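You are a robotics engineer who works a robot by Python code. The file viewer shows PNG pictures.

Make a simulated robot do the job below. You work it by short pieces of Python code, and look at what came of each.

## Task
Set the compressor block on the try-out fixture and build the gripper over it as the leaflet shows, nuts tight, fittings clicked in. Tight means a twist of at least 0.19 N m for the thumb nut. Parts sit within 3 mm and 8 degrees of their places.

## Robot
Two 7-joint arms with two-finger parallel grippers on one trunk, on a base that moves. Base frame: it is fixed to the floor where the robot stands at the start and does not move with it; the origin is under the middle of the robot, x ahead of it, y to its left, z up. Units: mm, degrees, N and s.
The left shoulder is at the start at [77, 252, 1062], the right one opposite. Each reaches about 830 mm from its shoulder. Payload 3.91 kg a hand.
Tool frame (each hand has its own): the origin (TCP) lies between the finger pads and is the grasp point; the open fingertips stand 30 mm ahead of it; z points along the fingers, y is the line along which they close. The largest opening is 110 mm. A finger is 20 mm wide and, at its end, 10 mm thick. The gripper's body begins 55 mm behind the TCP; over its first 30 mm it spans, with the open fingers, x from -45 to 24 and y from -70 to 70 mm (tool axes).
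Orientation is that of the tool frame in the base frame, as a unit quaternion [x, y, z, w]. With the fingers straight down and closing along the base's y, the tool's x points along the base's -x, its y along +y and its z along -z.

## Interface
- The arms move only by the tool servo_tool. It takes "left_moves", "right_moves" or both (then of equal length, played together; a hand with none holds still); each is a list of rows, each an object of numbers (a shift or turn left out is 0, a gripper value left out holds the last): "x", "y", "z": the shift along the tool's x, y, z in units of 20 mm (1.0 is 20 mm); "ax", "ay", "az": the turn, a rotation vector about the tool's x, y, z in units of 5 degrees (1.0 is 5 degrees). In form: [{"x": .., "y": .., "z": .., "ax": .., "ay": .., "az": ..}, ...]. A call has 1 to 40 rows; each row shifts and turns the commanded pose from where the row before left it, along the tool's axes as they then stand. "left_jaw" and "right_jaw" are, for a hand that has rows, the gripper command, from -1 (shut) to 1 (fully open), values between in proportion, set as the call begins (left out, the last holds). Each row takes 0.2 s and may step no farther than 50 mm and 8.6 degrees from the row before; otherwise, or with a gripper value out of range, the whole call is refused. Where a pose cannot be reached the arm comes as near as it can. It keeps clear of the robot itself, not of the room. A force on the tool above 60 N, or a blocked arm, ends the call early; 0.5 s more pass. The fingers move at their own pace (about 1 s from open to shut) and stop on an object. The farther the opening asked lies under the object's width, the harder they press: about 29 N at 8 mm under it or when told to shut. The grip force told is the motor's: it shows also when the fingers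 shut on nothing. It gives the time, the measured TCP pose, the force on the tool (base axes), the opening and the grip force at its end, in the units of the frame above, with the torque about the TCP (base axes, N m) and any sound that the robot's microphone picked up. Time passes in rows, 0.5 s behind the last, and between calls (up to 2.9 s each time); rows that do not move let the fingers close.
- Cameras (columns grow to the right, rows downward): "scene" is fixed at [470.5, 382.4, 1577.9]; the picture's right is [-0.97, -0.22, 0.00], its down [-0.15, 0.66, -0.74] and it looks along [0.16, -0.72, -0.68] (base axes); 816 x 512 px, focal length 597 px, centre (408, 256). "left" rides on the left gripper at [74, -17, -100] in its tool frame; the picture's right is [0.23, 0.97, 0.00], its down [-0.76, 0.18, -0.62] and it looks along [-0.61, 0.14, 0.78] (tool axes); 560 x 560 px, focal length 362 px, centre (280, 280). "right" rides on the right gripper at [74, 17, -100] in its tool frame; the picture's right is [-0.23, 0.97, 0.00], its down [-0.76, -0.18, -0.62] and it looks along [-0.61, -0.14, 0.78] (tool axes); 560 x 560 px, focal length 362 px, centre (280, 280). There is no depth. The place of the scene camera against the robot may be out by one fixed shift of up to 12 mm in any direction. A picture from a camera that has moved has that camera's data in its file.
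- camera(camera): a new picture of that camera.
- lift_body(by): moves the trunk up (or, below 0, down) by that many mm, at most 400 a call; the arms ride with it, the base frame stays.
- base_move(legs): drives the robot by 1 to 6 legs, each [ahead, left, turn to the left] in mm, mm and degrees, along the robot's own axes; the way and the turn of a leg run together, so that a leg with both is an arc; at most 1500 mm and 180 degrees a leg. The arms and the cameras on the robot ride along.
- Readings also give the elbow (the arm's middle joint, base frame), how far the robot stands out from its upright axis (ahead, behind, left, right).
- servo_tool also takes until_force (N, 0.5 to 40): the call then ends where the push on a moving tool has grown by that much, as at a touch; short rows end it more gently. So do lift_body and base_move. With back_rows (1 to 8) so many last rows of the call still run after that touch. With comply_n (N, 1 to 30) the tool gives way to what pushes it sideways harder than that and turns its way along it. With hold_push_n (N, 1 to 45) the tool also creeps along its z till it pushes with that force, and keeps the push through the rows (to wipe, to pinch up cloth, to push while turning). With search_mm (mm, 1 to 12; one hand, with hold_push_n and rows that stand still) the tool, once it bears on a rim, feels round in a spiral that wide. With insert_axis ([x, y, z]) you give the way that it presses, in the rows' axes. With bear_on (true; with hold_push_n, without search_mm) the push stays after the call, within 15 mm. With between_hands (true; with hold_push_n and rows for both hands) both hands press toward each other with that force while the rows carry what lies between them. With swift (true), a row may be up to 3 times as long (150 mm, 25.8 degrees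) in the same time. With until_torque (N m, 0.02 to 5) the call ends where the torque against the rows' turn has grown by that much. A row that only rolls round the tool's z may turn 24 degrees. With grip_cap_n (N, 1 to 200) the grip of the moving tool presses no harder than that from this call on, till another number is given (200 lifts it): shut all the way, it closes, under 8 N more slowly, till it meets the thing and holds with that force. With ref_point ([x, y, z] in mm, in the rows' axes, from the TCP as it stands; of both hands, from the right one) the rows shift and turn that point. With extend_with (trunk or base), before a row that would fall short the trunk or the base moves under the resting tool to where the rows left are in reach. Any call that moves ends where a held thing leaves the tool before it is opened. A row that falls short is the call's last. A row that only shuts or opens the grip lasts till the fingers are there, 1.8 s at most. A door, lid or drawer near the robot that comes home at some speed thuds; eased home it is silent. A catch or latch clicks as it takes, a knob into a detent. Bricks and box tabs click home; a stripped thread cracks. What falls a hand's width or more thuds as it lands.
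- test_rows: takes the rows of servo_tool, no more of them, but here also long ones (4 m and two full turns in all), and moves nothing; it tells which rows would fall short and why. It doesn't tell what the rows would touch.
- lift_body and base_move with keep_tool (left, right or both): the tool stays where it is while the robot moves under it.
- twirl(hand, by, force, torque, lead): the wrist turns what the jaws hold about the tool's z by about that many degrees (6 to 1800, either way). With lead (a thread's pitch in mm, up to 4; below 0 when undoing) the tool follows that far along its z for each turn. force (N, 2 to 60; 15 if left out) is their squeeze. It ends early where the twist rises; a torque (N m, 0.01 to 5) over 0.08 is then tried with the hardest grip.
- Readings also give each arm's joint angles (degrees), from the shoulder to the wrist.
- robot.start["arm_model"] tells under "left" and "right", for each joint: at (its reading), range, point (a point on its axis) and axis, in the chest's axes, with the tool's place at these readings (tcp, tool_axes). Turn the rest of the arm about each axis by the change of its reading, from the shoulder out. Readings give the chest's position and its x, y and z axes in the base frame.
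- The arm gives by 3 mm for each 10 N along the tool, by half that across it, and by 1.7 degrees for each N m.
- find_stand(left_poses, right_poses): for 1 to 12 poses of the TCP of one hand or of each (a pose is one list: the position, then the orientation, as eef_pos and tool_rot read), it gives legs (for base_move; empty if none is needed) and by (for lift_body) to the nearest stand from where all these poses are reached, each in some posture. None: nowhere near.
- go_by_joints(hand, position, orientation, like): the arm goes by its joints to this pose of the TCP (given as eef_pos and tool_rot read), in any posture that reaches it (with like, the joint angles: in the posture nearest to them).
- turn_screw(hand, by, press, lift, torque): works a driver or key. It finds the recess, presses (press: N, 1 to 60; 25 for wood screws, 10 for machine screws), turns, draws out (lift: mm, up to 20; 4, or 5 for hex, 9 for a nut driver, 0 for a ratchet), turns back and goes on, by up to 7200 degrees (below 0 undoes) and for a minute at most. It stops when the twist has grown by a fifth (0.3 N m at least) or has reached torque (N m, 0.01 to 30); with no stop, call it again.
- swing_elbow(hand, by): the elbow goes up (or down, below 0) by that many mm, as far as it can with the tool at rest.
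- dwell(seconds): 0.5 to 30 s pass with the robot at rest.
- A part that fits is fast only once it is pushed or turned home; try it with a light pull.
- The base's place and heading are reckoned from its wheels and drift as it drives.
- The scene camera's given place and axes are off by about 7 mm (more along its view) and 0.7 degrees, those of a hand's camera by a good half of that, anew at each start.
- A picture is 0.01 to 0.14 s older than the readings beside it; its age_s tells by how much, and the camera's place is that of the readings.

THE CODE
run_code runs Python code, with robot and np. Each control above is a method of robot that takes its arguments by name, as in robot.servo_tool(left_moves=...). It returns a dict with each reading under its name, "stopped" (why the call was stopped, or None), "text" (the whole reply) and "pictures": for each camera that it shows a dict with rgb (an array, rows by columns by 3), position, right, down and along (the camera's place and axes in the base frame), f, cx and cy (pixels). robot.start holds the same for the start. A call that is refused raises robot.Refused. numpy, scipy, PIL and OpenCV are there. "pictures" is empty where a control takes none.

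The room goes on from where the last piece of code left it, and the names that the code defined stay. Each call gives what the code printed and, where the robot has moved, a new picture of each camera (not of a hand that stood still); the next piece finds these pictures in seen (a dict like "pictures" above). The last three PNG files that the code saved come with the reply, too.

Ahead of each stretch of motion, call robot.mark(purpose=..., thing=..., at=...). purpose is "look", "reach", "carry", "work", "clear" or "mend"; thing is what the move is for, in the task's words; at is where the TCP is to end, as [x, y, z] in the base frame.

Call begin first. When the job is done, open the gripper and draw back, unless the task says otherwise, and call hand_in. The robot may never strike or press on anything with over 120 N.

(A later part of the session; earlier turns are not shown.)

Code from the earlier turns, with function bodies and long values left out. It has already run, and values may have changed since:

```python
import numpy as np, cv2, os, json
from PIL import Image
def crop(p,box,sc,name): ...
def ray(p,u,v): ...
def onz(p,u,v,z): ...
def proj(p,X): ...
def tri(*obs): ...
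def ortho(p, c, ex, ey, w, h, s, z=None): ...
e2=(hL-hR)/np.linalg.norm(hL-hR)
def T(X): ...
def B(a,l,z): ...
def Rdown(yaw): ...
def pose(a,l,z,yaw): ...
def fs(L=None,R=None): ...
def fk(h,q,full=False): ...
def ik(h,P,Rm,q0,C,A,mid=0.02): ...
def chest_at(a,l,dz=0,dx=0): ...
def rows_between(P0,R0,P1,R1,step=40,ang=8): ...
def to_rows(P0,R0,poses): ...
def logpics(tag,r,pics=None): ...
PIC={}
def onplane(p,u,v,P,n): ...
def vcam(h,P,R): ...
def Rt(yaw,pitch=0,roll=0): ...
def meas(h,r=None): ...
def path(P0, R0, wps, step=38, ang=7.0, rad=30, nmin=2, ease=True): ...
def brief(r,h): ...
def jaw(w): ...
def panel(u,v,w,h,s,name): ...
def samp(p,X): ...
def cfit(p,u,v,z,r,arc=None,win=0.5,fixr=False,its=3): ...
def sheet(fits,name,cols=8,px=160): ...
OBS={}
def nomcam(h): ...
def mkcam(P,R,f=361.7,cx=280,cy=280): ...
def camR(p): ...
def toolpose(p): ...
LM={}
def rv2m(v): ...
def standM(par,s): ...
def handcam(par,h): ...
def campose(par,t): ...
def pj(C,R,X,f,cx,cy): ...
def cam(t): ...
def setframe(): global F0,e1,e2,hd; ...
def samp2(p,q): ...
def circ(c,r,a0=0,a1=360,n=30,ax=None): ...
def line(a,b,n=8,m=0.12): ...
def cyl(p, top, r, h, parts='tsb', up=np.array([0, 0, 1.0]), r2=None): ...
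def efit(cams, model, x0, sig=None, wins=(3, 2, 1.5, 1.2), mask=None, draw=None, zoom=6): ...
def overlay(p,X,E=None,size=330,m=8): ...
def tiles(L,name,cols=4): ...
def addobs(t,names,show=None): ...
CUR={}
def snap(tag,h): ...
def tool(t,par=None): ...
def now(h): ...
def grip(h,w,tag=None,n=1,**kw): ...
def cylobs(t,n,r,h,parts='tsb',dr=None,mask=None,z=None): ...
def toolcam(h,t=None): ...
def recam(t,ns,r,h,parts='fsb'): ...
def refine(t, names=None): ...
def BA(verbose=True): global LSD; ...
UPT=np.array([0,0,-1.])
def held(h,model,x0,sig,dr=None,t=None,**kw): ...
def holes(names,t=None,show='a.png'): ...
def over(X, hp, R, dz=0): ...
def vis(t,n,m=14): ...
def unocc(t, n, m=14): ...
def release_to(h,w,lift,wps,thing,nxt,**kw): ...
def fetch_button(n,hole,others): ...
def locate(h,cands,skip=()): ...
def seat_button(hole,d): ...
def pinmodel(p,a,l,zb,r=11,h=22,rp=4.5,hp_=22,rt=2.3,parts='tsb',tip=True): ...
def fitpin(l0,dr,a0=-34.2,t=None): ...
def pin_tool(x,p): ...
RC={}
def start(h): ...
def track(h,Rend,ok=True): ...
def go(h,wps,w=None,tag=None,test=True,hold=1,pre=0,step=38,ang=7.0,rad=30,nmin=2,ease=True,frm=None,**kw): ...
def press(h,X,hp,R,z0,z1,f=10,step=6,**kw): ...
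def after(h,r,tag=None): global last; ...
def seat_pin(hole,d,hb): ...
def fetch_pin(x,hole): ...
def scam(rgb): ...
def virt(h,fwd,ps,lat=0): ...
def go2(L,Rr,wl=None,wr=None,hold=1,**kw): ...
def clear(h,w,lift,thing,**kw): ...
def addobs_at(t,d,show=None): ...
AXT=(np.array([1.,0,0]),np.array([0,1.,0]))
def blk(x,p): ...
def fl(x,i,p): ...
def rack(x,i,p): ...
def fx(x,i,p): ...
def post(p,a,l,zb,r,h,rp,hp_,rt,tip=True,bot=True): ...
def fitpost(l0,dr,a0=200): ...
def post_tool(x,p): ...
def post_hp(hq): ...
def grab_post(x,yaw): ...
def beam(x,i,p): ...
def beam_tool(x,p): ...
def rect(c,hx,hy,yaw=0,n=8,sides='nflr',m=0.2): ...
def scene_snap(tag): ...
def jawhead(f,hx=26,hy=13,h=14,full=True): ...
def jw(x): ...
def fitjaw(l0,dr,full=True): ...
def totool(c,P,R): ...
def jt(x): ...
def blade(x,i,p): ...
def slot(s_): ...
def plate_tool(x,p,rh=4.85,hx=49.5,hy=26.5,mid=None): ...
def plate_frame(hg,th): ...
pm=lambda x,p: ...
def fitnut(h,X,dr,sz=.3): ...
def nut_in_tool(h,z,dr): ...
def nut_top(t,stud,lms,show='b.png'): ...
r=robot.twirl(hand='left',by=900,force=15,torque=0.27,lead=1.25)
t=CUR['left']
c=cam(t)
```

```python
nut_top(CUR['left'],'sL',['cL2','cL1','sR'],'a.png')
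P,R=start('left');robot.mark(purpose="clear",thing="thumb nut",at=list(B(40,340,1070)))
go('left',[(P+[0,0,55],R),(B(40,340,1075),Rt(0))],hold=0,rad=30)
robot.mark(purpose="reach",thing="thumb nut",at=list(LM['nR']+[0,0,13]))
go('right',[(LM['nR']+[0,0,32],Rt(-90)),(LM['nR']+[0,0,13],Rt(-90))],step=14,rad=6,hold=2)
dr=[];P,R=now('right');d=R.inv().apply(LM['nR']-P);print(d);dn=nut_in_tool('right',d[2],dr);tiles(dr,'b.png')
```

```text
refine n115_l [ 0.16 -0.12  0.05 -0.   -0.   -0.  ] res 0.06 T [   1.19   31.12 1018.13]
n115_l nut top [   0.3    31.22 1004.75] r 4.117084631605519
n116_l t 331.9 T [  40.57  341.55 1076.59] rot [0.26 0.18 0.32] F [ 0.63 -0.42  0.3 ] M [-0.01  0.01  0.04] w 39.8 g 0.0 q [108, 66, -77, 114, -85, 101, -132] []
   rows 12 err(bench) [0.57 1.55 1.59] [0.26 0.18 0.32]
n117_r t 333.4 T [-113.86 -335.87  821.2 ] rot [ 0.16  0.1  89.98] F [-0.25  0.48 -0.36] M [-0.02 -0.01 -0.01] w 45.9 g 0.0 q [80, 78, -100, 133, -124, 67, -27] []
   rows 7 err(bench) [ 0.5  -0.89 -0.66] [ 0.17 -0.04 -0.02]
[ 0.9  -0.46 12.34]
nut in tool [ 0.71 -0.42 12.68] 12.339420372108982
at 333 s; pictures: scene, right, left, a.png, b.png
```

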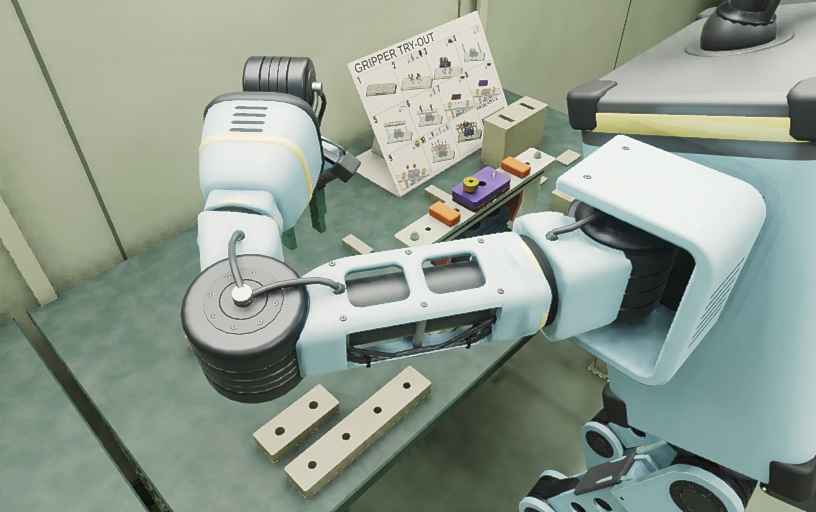

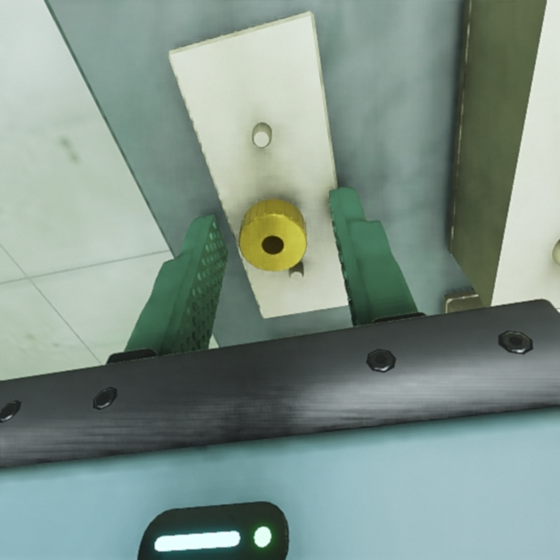

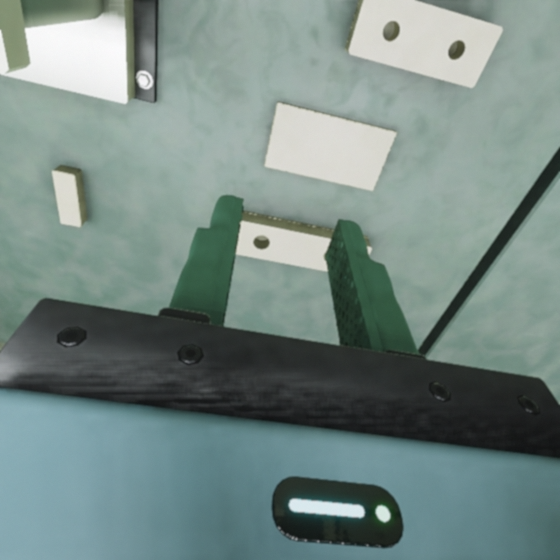

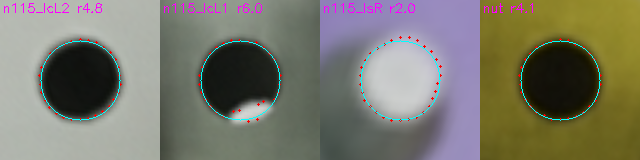

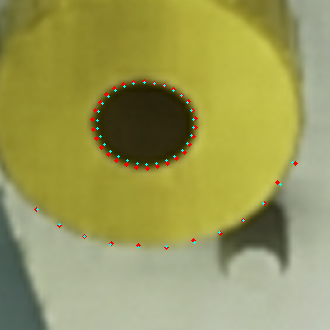

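```python
r=grip('right',0);assert 24<r['right_width']<28
robot.mark(purpose="carry",thing="thumb nut",at=list(LM['sR']+[0,0,28]))
dr=[];dn=nut_in_tool('right',12.4,dr)
hpn=dn+[0,0,21.5];P,R=start('right');Rn=Rt(25)
go('right',[(P+[0,0,65],Rt(-88)),(B(-30,-290,1000),Rt(-40)),(B(0,-215,1052),Rt(-5)),(over(LM['sR'],hpn,Rn,18)-e2*30,Rt(23)),(over(LM['sR'],hpn,Rn,8),Rn)],rad=45,hold=3)
t=CUR['right'];c=cam(t);print({n:(proj(c,LM[n]).round(0).tolist(),unocc(t,n)) for n in('cL2','cL1','sR','cR1','cR2')})
dn2=nut_in_tool('right',dn[2],dr);tiles(dr,'b.png')
```

```text
n118_r t 334.2 T [-113.87 -335.93  821.3 ] rot [ 0.16  0.1  89.98] F [-0.13 -0.17  0.15] M [-0.01 -0.02  0.03] w 24.6 g 28.9 q [80, 78, -100, 133, -124, 67, -27] []
nut in tool [ 0.89 -0.1  12.61] 12.4
n119_r t 339.1 T [  -0.48  -30.57 1036.38] rot [ -0.01   0.18 -25.18] F [ 0.04  0.04 -0.49] M [-0.01  0.01  0.01] w 24.6 g 28.9 q [109, 20, -85, 112, -89, 95, -114] []
   rows 24 err(bench) [-1.41  1.73  0.81] [-0.05  0.17 -0.18]
{'cL2': ([556.0, 240.0], False), 'cL1': ([447.0, 217.0], True), 'sR': ([271.0, 209.0], True), 'cR1': ([206.0, 166.0], True), 'cR2': ([64.0, 136.0], True)}
nut in tool [ 0.86  0.07 12.52] 12.4
at 339 s; pictures: scene, right, b.png
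```

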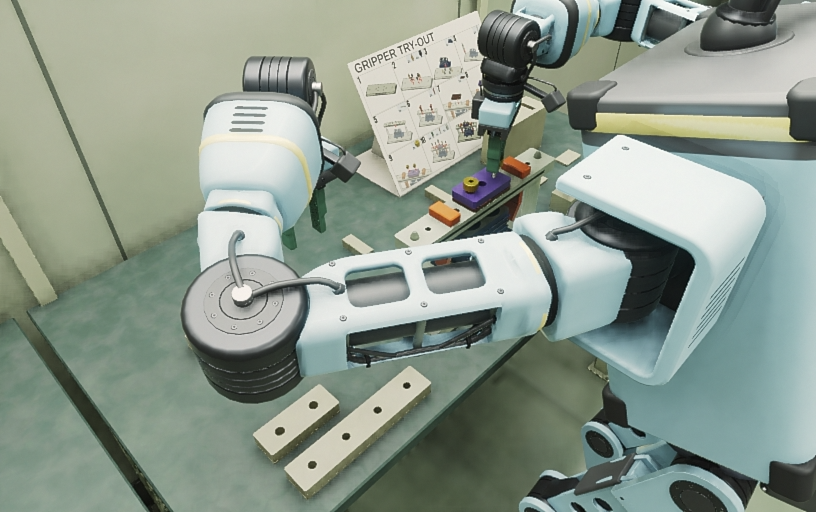

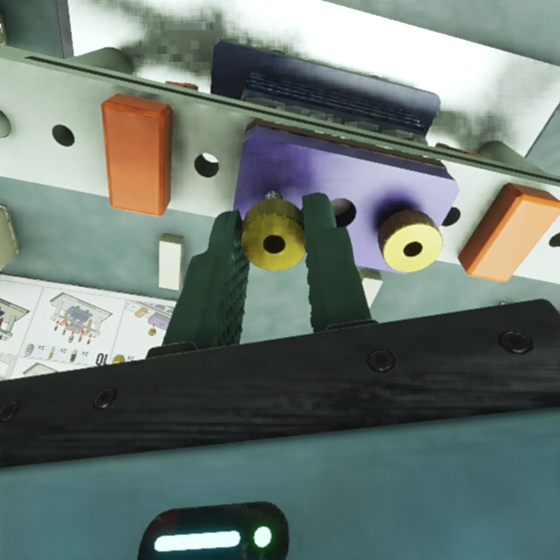

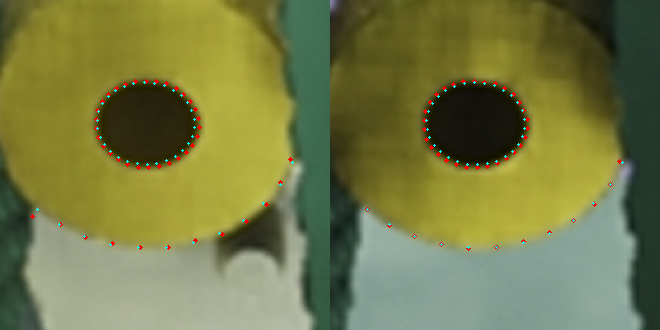

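```python
t=CUR['right'];fits=[];addobs(t,['cR2','cR1'],fits);refine(t)
c=cam(t);f=cfit(c,411.5,249,1004.8,4.05);fits.append(('NL',c,f));print('left nut',T(f['c']));sheet(fits,'a.png',cols=3)
hpn=np.array([0.87,0,12.4+21.5]);P,R=now('right');print(T(P+R.apply(hpn))-T(LM['sR']))
r=press('right',LM['sR'],hpn,Rn,5,-9,f=3,step=2.2)
P,R=now('right');off=T(P+R.apply(hpn))-T(LM['sR']);assert off[2]<-4 and np.abs(off[:2]).max()<1.5
robot.mark(purpose="work",thing="thumb nut",at=list(P+[0,0,-5]))
rows=[dict(az=2),dict(az=3.5)]+[dict(az=4.5)]*9+[dict(az=3.5),dict(az=2)]
tt=robot.test_rows(right_moves=rows)['text'];print(tt);assert 'every row' in tt
r=robot.servo_tool(right_moves=rows,hold_push_n=4,until_torque=0.15,ref_point=[0.87,0,0]);after('right',r);RC.pop('right',None)
```

```text
refine n119_r [ 0.23 -0.43 -0.44  0.01 -0.02 -0.  ] res 0.2725 T [  -0.05  -30.79 1035.94]
left nut [   0.48   31.51 1004.8 ]
[-1.1   1.59  8.38]
n120_r t 341.1 T [   0.59  -32.32 1021.61] rot [  0.05   0.13 -25.2 ] F [ 0.86 -0.04  0.3 ] M [ 0.01 -0.04  0.03] w 24.6 g 28.7 q [107, 21, -86, 112, -90, 94, -114] ["stopped in row 8 (right hand): the force on the tool changed by as much as was asked; the commanded pose now lies on the row's line, as far along as the tool got"]
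   held point off target [-0.43  0.02 -5.95]
every row is in reach
n121_r t 344.7 T [  -0.19  -32.28 1022.14] rot [   0.27   -0.02 -127.44] F [-0.31 -0.44  2.1 ] M [-0.04  0.07  0.05] w 24.6 g 29.0 q [103, 20, -81, 112, -94, 99, 144] []
at 345 s; pictures: scene, right, a.png
```

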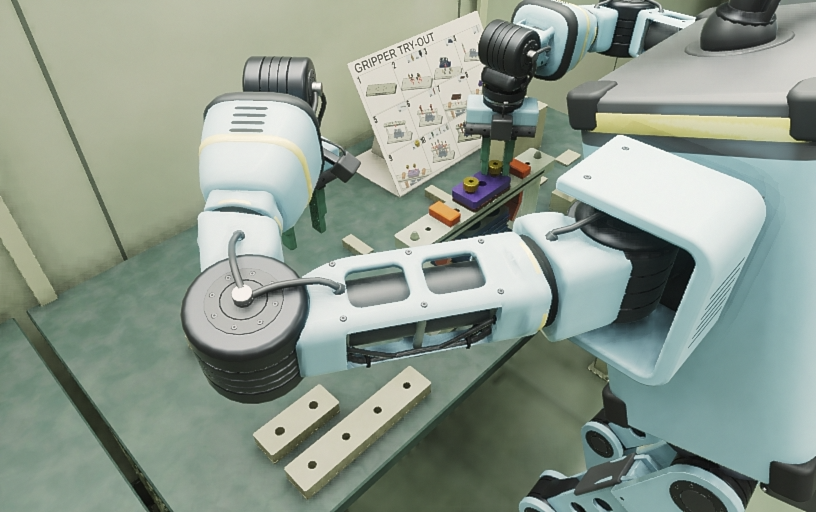

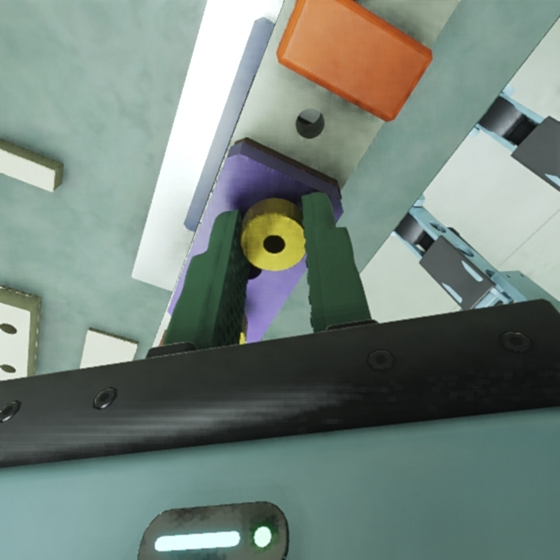

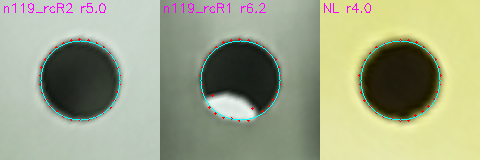

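```python
def nut_top(t,stud,lms,show='b.png'):
    fits=[];lms=[n for n in lms if unocc(t,n)];addobs(t,lms,fits);refine(t);c=cam(t)
    P,R=tool(t);uv=proj(c,LM[stud]*[1,1,0]+[0,0,P[2]-13.5]);f=cfit(c,*uv,P[2]-13.5,3.95,win=.6);fits.append(('nut',c,f));sheet(fits,show,cols=len(fits))
    o,d=ray(c,*f['uv']);s_=((LM[stud]-o)[:2]@d[:2])/(d[:2]@d[:2]);X=o+s_*d;print(t,'nut top',T(X),'r',f['r']);return X[2]
nut_top('n120_r','sR',['cR1','cR2'],'a.png');nut_top('n121_r','sR',['cR1'],'a.png')
r=robot.twirl(hand='right',by=1620,force=15,torque=0.27,lead=1.25);print(r['stopped']);after('right',r);RC.pop('right',None)
nut_top(CUR['right'],'sR',['cR1','cR2'],'b.png')
```

```text
refine n120_r [ 0.06 -0.41  0.5  -0.01  0.   -0.02] res 0.19 T [   0.87  -32.63 1022.12]
n120_r nut top [   0.19  -32.93 1009.53] r 4.202109763112849
refine n121_r [ 0.35 -0.38 -0.11 -0.01 -0.01  0.01] res 0.04 T [   0.32  -32.41 1022.03]
n121_r nut top [   0.63  -32.58 1008.79] r 4.152770172005204
None
n122_r t 409.6 T [  -0.12  -33.04 1017.09] rot [   0.12    0.41 -116.22] F [-0.15  0.05 -0.22] M [-0.01 -0.04  0.  ] w 38.7 g 0.2 q [92, 18, -71, 112, -100, 109, 154] ['fingers rolled: 1090.0', 'strokes: 7']
refine n122_r [ 0.42 -0.42 -0.08 -0.01 -0.01  0.01] res 0.0525 T [   0.46  -33.15 1017.02]
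n122_r nut top [   0.21  -32.75 1005.43] r 4.173340434778994
at 410 s; pictures: scene, right, a.png, b.png
```

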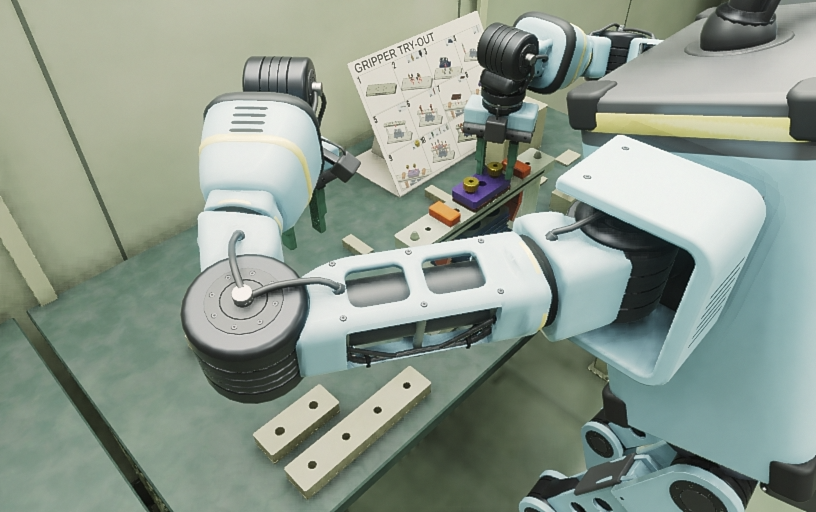

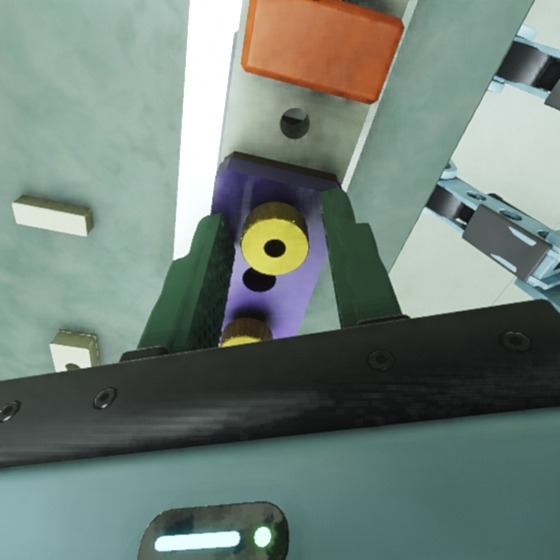

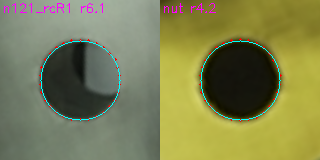

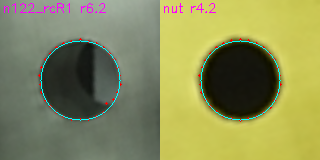

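```python
r=robot.twirl(hand='right',by=720,force=15,torque=0.27,lead=1.25);print(r['stopped']);after('right',r);RC.pop('right',None)
nut_top(CUR['right'],'sR',['cR1','cR2'],'b.png')
cr=[]
for t,box in(('n93_r',(0,180,130,310)),('n100_r',(0,140,130,270)),('n108_r',(460,150,560,250)),('n60_l',(0,40,100,140)),('s2_r',(235,65,310,140)),('n41_r',(90,0,150,60))):
    cr.append(np.array(Image.fromarray(PIC[t]['rgb']).crop(box).resize((480,480),Image.BICUBIC)))
tiles(cr,'a.png',3)
p=dict(PIC['lf_r']);panel(690,742,80,22,18,'c.png')
```

```text
the twist at the wrist rose to the torque asked for
n123_r t 431.7 T [   0.8   -32.48 1016.12] rot [   0.34    0.21 -162.21] F [0.1  0.18 0.54] M [0.03 0.01 0.02] w 38.6 g 0.1 q [94, 19, -73, 112, -100, 107, 108] ['fingers rolled: 140.0', 'strokes: 3', 'stopped: the twist at the wrist rose to the torque asked for']
refine n123_r [ 0.05 -0.73 -0.13 -0.01 -0.    0.02] res 0.045 T [   1.25  -33.07 1015.98]
n123_r nut top [   0.15  -32.78 1004.67] r 4.250272245535197
at 432 s; pictures: scene, right, b.png, a.png, c.png
```

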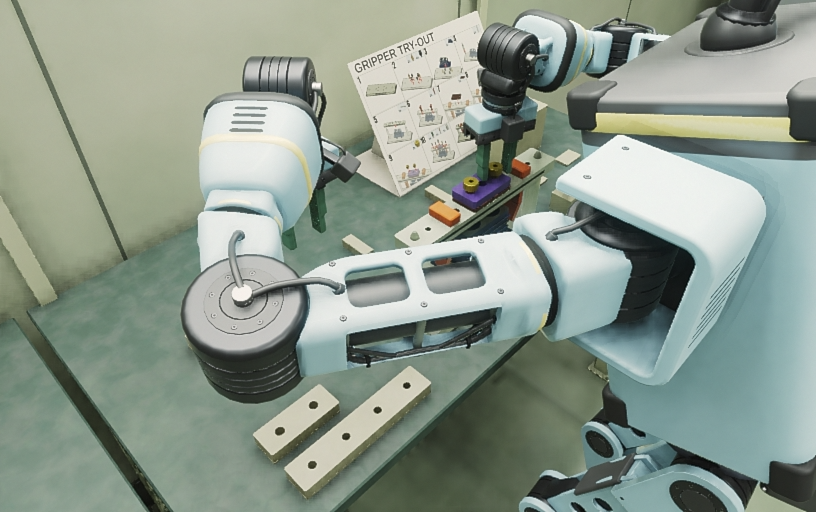

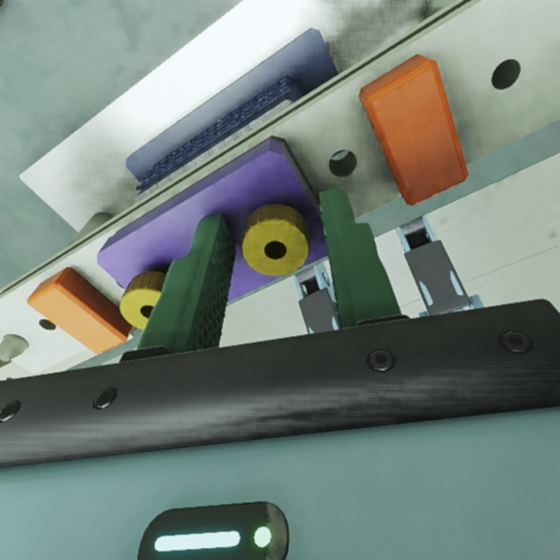

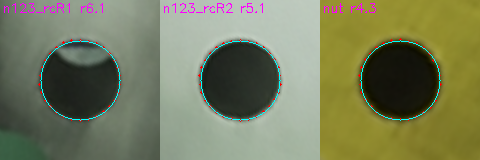

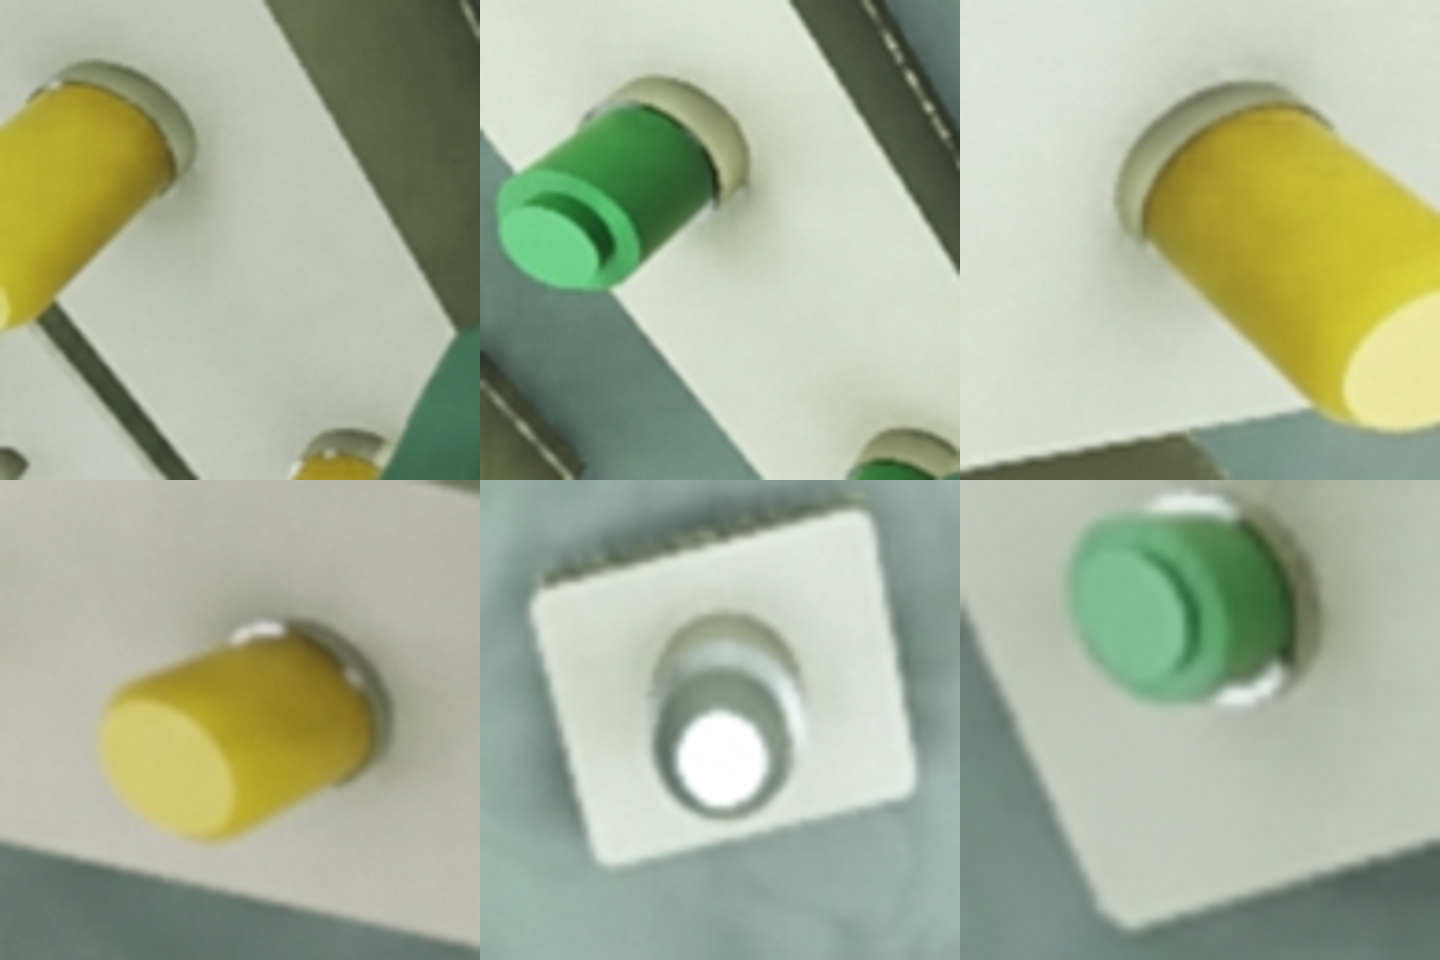

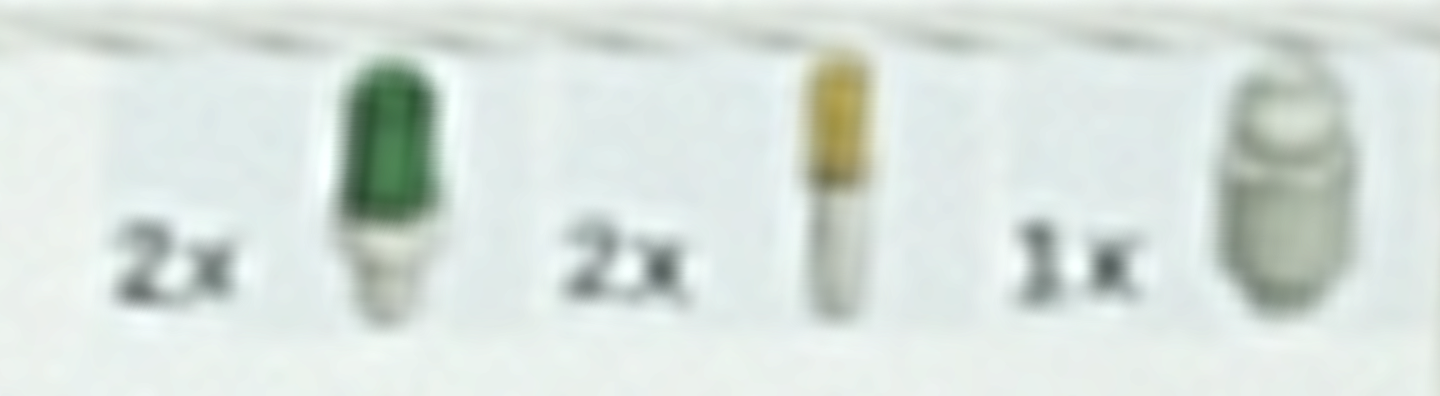

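```python
def green(p,a,l,zb,rc=8.5,hc=5,rb=7.5,hb=21,rt=5,ht=4):
    return cyl(p,B(a,l,zb+hc),rc,hc,'b')+cyl(p,B(a,l,zb+hc+hb),rb,hb,'nsb')+cyl(p,B(a,l,zb+hc+hb+ht),rt,ht,'t')
def yellow(p,a,l,zb,rc=8.5,hc=3,rb=7.5,hb=32,rt=6.2,ht=1.5):
    return cyl(p,B(a,l,zb+hc),rc,hc,'b')+cyl(p,B(a,l,zb+hc+hb),rb,hb,'sb')+cyl(p,B(a,l,zb+hc+hb+ht),rt,ht,'t')
cS=cam('s0_s');dr=[]
g=T(tri((cam('n100_r'),19,207),(cS,602.7,163.3),(cam('s2_r'),306,179))[0]);print('g1 top',g)
g2=T(tri((cam('n41_r'),111,15.5),(cS,616.2,154),(cam('s2_r'),263,188))[0]);print('g2 top',g2)
y1=T(tri((cam('n60_l'),35,100),(cS,570.5,178.5),(cam('s2_r'),426,167))[0]);print('y1 top',y1)
y2=T(tri((cam('n108_r'),552,229),(cS,585.3,167.5),(cam('s2_r'),378,176))[0]);print('y2 top',y2)
gr=T(tri((cam('s1_s'),648.3,171.5),(cam('s2_r'),273,108.5))[0]);print('grey top',gr)
xg,sd=efit([cam('n100_r'),cam('s2_r'),cS],lambda x,i,p:green(p,*x),[g[0],g[1],g[2]-30,8.5,5,7.5,21,5,4],draw=dr,wins=(3,2,1.5,1.2));print(xg,sd)
xy_,sd=efit([cam('n59_l'),cam('s2_r'),cS,cam('n93_r')],lambda x,i,p:yellow(p,*x),[y1[0],y1[1],y1[2]-36.5,8.5,3,7.5,32,6.2,1.5],draw=dr,wins=(3,2,1.5,1.2));print(xy_,sd)
xr,sd=efit([cam('s1_s'),cam('s2_r')],lambda x,i,p:cyl(p,B(x[0],x[1],x[2]+x[4]),x[3],x[4],'nsb')+[circ(B(x[0],x[1],x[5]),x[6],n=16)],[gr[0],gr[1],gr[2]-48,14,24,gr[2],7.5],draw=dr,wins=(3,2,1.5,1.2));print(xr,sd)
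tiles(dr,'a.png',5)
```

```text
g1 top [ -15.8  -429.38  830.81]
g2 top [ -16.4  -485.57  830.19]
y1 top [ -13.57 -291.59  856.57]
y2 top [ -15.23 -346.98  858.56]
grey top [-109.77 -449.41  844.71]
[ -15.31 -429.66  802.6     8.41    6.46    7.22   18.84    5.05    4.49] [0.06 0.03 0.16 0.07 0.18 0.03 0.13 0.03 0.1 ]
[ -15.43 -289.76  826.52    7.78   -0.02    7.77 -170.26    5.99  202.47] [  0.04   0.04   0.14   0.07   0.18   0.07 725.28   0.04 725.29]
[-110.61 -449.76  800.42   13.69   24.57  846.04    7.34] [0.1  0.08 0.28 0.08 0.4  0.29 0.1 ]
at 432 s; pictures: a.png
```

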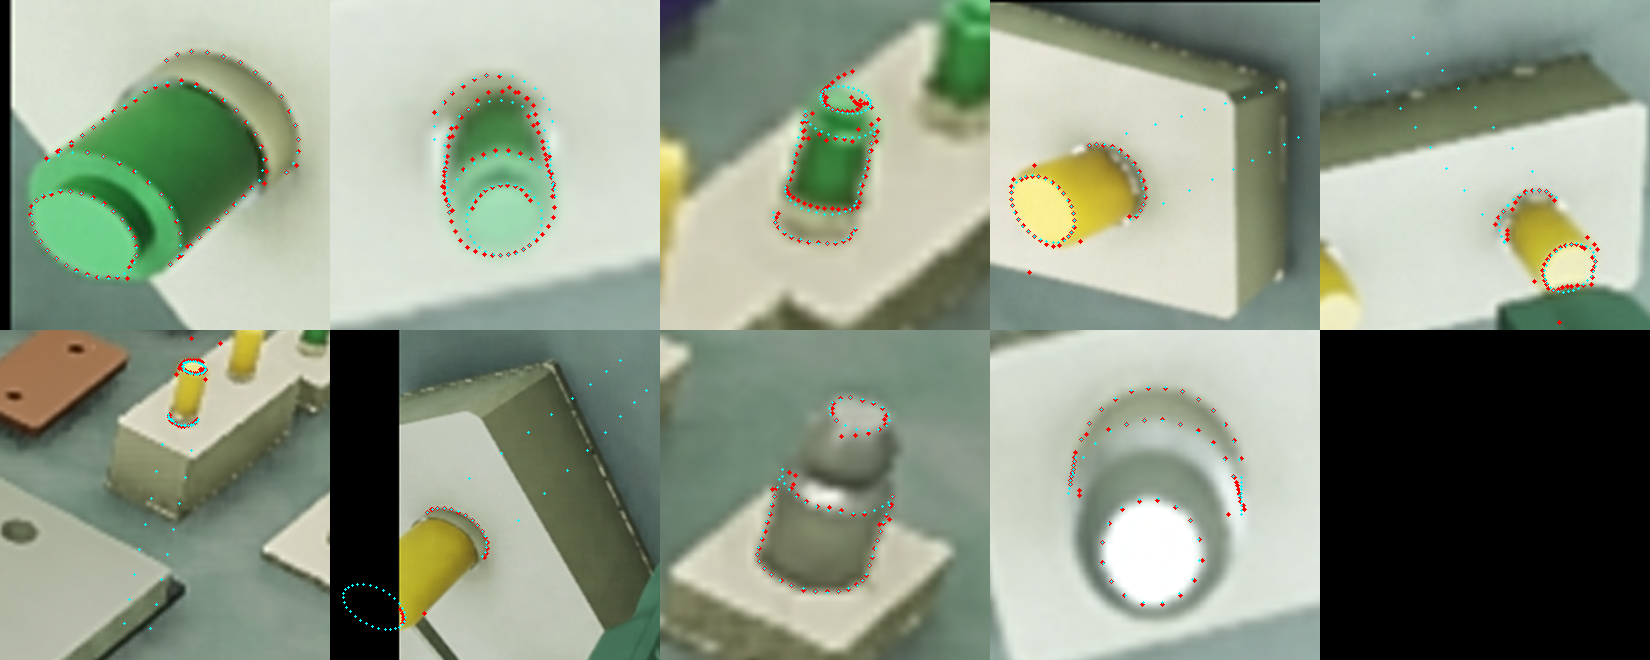

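```python
GP=xg[3:].copy();GZ=802.4
P,R=start('right');robot.mark(purpose="reach",thing="green fitting",at=list(B(-15.3,-429.7,840)))
go('right',[(P+[0,0,52],R),(B(-10,-360,1050),Rt(-110)),(B(-15.3,-429.7,940),Rt(-90)),(B(-15.3,-429.7,876),Rt(-90))],hold=2,rad=40)
def fit_rack(model,a0,l0,z,dr,par):
    x,sd=efit([cam(CUR['right'])],lambda x,i,p:model(p,x[0],x[1],z,*par),[a0,l0],draw=dr,wins=(6,4,3,2,1.5));print('part',x,sd);return x
dr=[];x=fit_rack(green,-15.3,-429.7,GZ,dr,GP);x2=fit_rack(green,-15.3,-485.7,GZ,dr,GP);tiles(dr,'a.png')
```

```text
n124_r t 436.4 T [ -16.46 -428.26  875.06] rot [-0.24  0.22 90.34] F [ 0.75  0.15 -0.37] M [ 0.    0.04 -0.04] w 38.6 g 0.1 q [81, 81, -84, 114, -103, 72, -54] []
   rows 23 err(bench) [-1.16  1.44 -0.94] [-0.01  0.29  0.34]
part [ -15.77 -430.18] [0.03 0.04]
part [ -15.84 -486.01] [0.03 0.04]
at 436 s; pictures: scene, right, a.png
```

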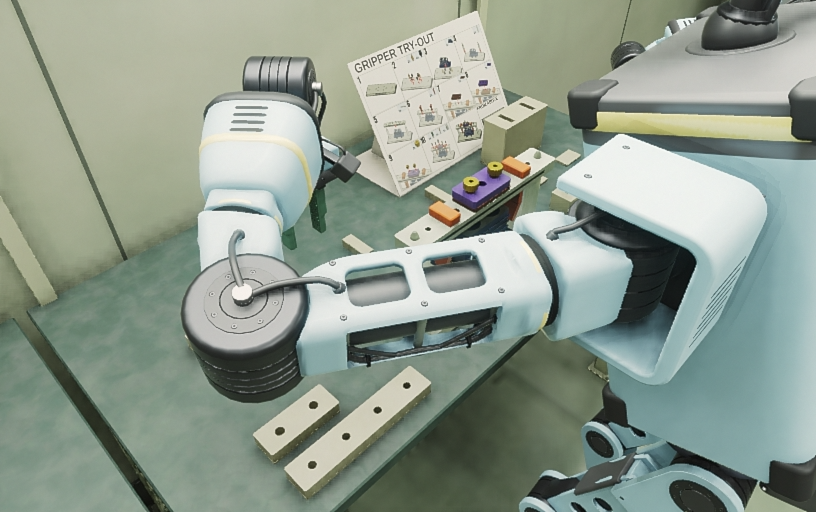

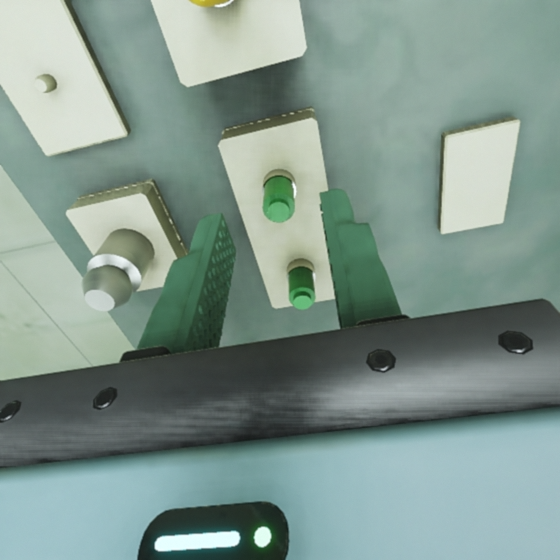

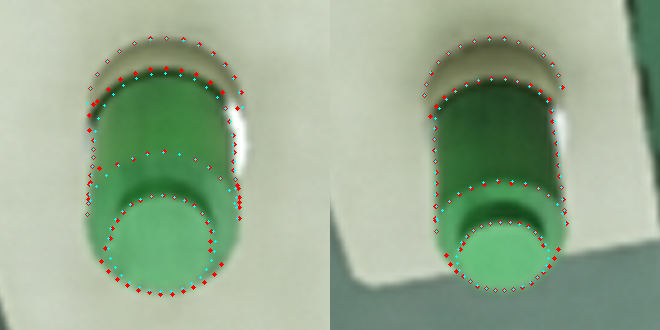

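```python
def green_tool(x,p):
    b=np.array(x[:3]);rc,hc,rb,hb,rt,ht=GP
    return cyl(p,b+UPT*hc,rc,hc,'b',up=UPT)+cyl(p,b+UPT*(hc+hb),rb,hb,'nsb',up=UPT)+[circ(b+UPT*(hc+hb+ht),rt,n=20,ax=AXT)]
def grab(x,z,dz,model_t,wr,yaw=-90,w=None):
    go('right',[(B(x[0],x[1],z+dz+18),Rt(yaw)),(B(x[0],x[1],z+dz),Rt(yaw))],step=14,rad=6,hold=2,w=w)
    P,R=now('right');d=R.inv().apply(B(x[0],x[1],z)-P);dr=[];print(d)
    h0=held('right',model_t,d,[3,3,.02],dr,wins=(5,3,2,1.5));tiles(dr,'c.png');assert abs(h0[0])<3 and abs(h0[1])<2.5 and abs(h0[2]-dz)<3
    r=grip('right',0);assert wr[0]<r['right_width']<wr[1]
    return h0
h0=grab(x,GZ,38.3,green_tool,(12,16),w=30)
robot.mark(purpose="carry",thing="green fitting",at=list(LM['cL2']+[0,0,38]))
hp=np.array([h0[0],0,h0[2]]);P,R=start('right');Rf=Rt(-90)
go('right',[(P+[0,0,90],R),(B(5,-330,1075),Rf),(over(LM['cL2'],hp,Rf,75)-e2*50,Rf),(over(LM['cL2'],hp,Rf,26),Rf)],rad=45,hold=3)
dr=[];h1=held('right',green_tool,hp,[3,3,.02],dr,wins=(3,2,1.5));tiles(dr,'a.png')
t=CUR['right'];c=cam(t);print({n:(proj(c,LM[n]).round(0).tolist(),unocc(t,n)) for n in('cL2','cL1')},proj(c,LM['hL']+[0,0,165.3]))
crop(c,(200,70,350,290),4.5,'b.png')
```

```text
n125_r t 437.5 T [ -15.73 -431.86  841.03] rot [ 0.37  0.2  90.25] F [ 0.23 -0.09 -0.39] M [-0.01  0.   -0.01] w 30.7 g 0.0 q [78, 79, -86, 111, -106, 68, -54] []
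   rows 5 err(bench) [ 0.04 -1.68  0.33] [ 0.36 -0.11  0.25]
[ 1.75  0.2  38.62]
held [ 1.71  0.25 38.62] [0.05 0.03 0.02]
n126_r t 438.1 T [ -16.25 -431.43  840.41] rot [ 0.27  0.22 89.75] F [-0.14  0.05  0.14] M [-0.02  0.03 -0.03] w 13.2 g 29.3 q [78, 79, -85, 111, -106, 68, -55] []
n127_r t 443.2 T [   0.33  131.9  1027.19] rot [ 0.09 -0.15 89.8 ] F [ 0.29 -0.01 -0.09] M [0.01 0.03 0.03] w 13.1 g 29.1 q [109, -8, -86, 84, -91, 94, 2] []
   rows 25 err(bench) [-0.23  0.39  0.86] [-0.04 -0.15 -0.2 ]
held [ 2.22  0.14 38.62] [0.06 0.05 0.02]
{'cL2': ([276.0, 184.0], True), 'cL1': ([302.0, 288.0], False)} [256.83 126.36]
at 443 s; pictures: scene, right, c.png, a.png, b.png
```

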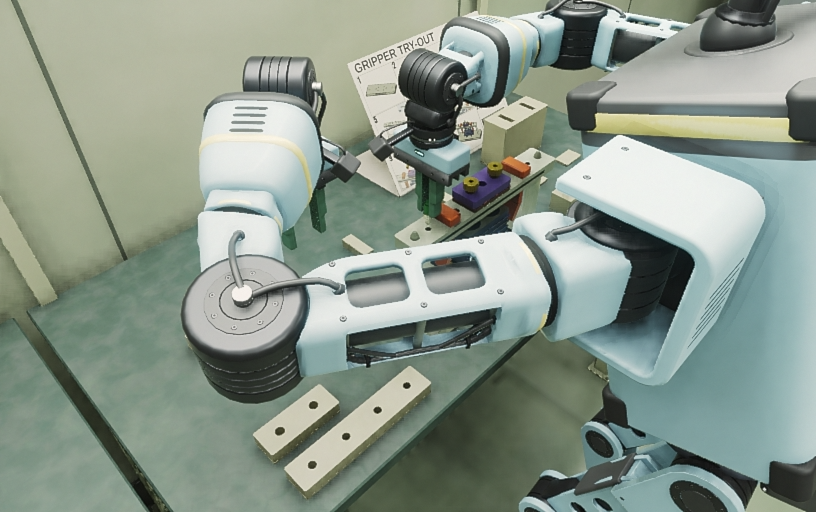

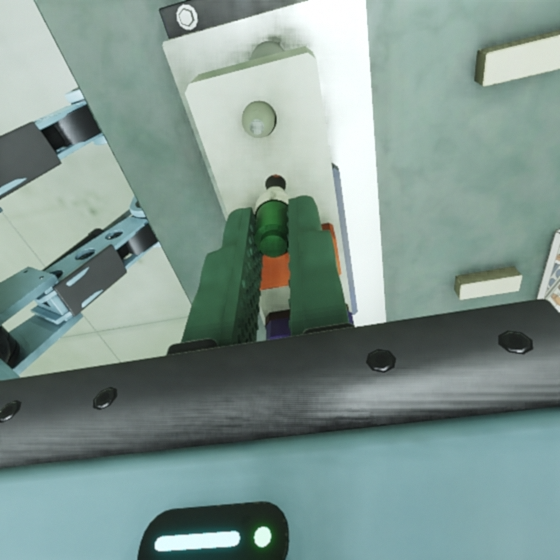

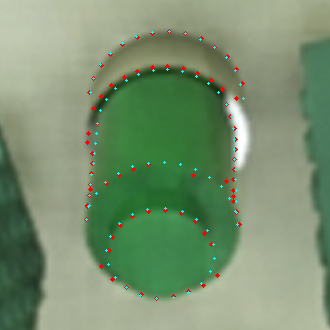

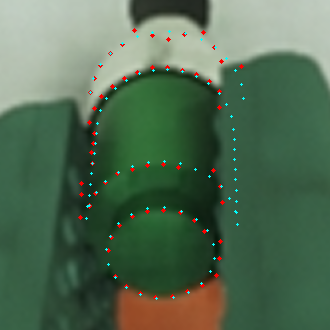

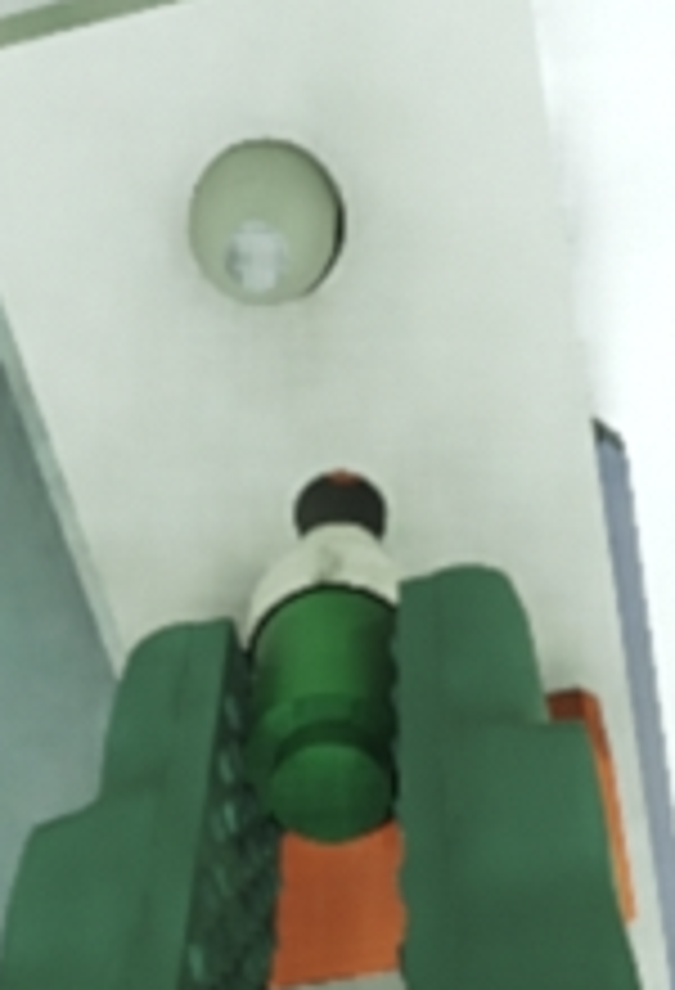

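```python
def reg_hole(n,r_,extra=()):
    t=CUR['right'];c=cam(t);fits=[];f=cfit(c,*proj(c,LM[n]),LM[n][2],r_,arc=(5,175),fixr=True,win=0.4);fits.append((n,c,f));OBS[(t,n)]=f['uv'];print('hole',T(f['c'])-T(LM[n]))
    addobs(t,list(extra),fits);sheet(fits,'a.png',cols=len(fits));refine(t)
reg_hole('cL2',4.95)
hp=np.array([2.0,0.05,38.6]);P,R=now('right');print(T(P+R.apply(hp))-T(LM['cL2']))
r=press('right',LM['cL2'],hp,Rf,20,-3,f=6,step=4)
```

```text
hole [-0.4  -0.14  0.  ]
refine n127_r [ 0.35 -0.12 -0.08 -0.   -0.01 -0.  ] res 0.04 T [   0.69  131.99 1027.11]
[ 0.21  0.69 26.8 ]
n128_r t 445.1 T [   0.05  130.8  1005.6 ] rot [-0.25 -0.09 89.99] F [ 0.58  0.02 -4.1 ] M [ 0.02 -0.01  0.  ] w 13.1 g 29.1 q [107, -7, -88, 85, -93, 92, 2] ["stopped in row 7 (right hand): the force on the tool changed by as much as was asked; the commanded pose now lies on the row's line, as far along as the tool got"]
   held point off target [-0.31 -0.35  5.3 ]
at 445 s; pictures: scene, right, a.png
```

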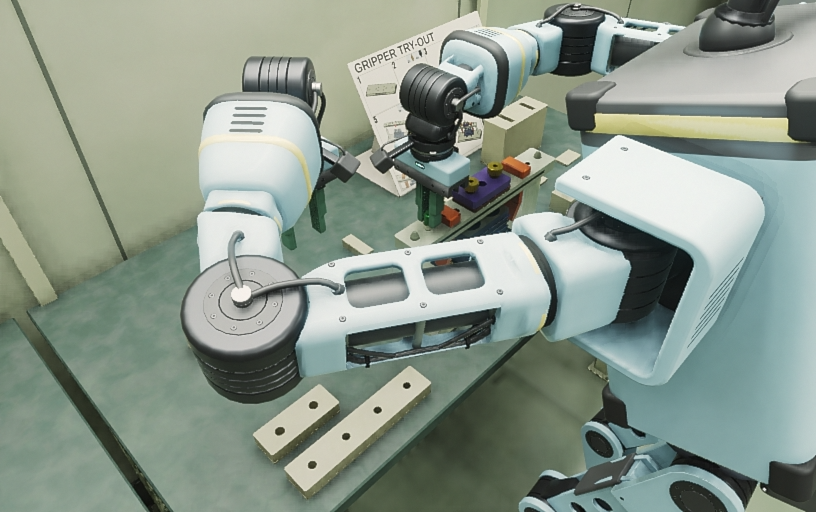

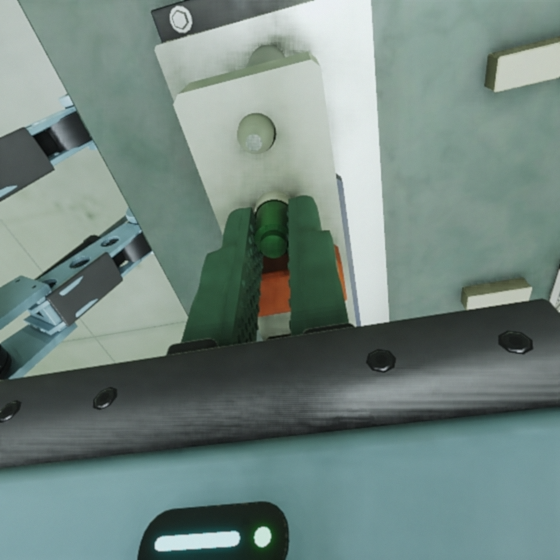

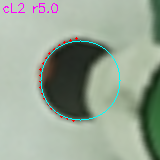

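```python
robot.mark(purpose="work",thing="green fitting",at=list(over(LM['cL2'],hp,Rf,0)))
r=robot.servo_tool(right_moves=[dict(z=0.1)]*8,until_force=32);after('right',r)
P,R=now('right');print(T(P+R.apply(hp))-T(LM['cL2']))
dr=[];h2=held('right',green_tool,hp,[.1,.1,5],dr,wins=(5,3,2,1.5));tiles(dr,'a.png')
```

```text
n129_r t 447.0 T [   0.4   130.95 1001.29] rot [-0.47 -0.09 89.89] F [ 0.14 -2.41 24.3 ] M [-0.09  0.01 -0.03] w 13.1 g 28.8 q [107, -7, -89, 85, -93, 91, 2] ['heard: snap']
[ 0.13 -0.1   0.99]
held [ 2.13  0.05 38.54] [0.15 0.06 0.28]
at 447 s; pictures: scene, right, a.png
```

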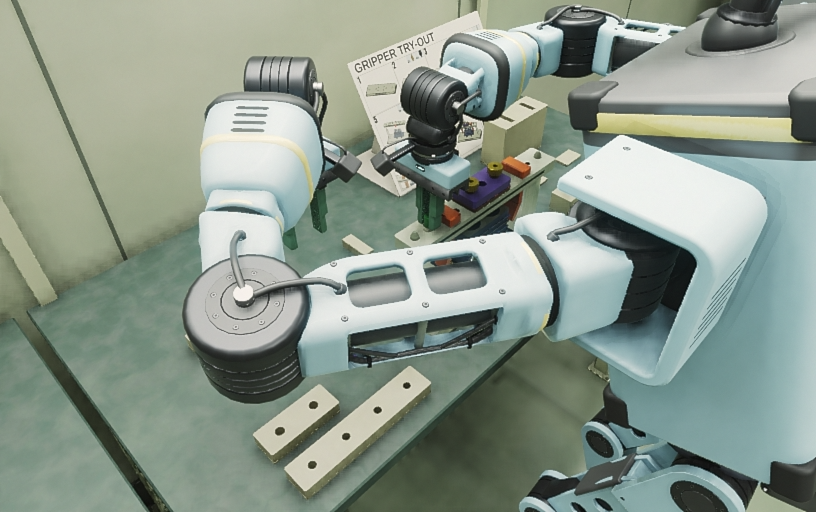

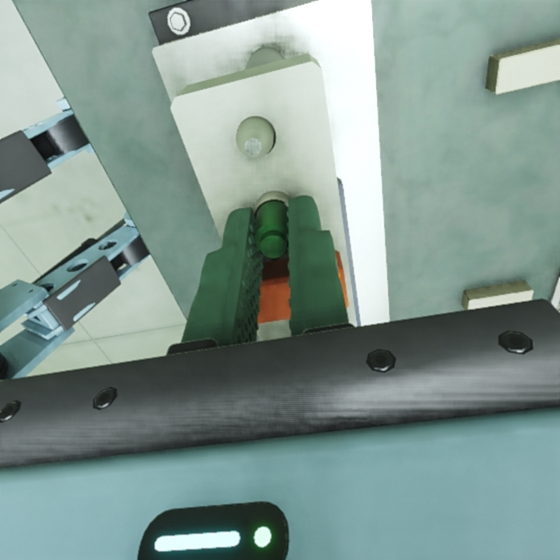

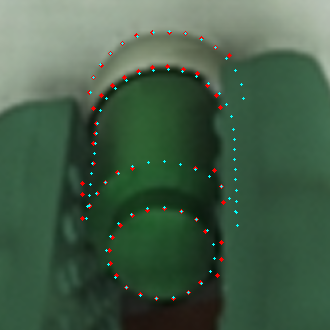

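```python
def pull(F0,hp,X,fp=5):
    up_=(F0+fp)/2.15
    r=robot.servo_tool(right_moves=[dict(z=-up_/20/4)]*4+[dict(x=0)]*2);after('right',r)
    P,R=now('right');off=T(P+R.apply(hp))-T(X);print('after pull',off);return r['right_mean force'][2],off[2]
print(pull(24.3,hp,LM['cL2']))
```

```text
n130_r t 448.4 T [  -0.08  130.66 1001.47] rot [-0.22 -0.1  89.93] F [ 1.33  3.02 -6.04] M [ 0.06 -0.04  0.01] w 13.1 g 28.2 q [107, -7, -89, 85, -93, 91, 2] []
after pull [-0.45 -0.49  1.16]
(-6.04, np.float64(1.158035895582202))
at 448 s; pictures: scene
```

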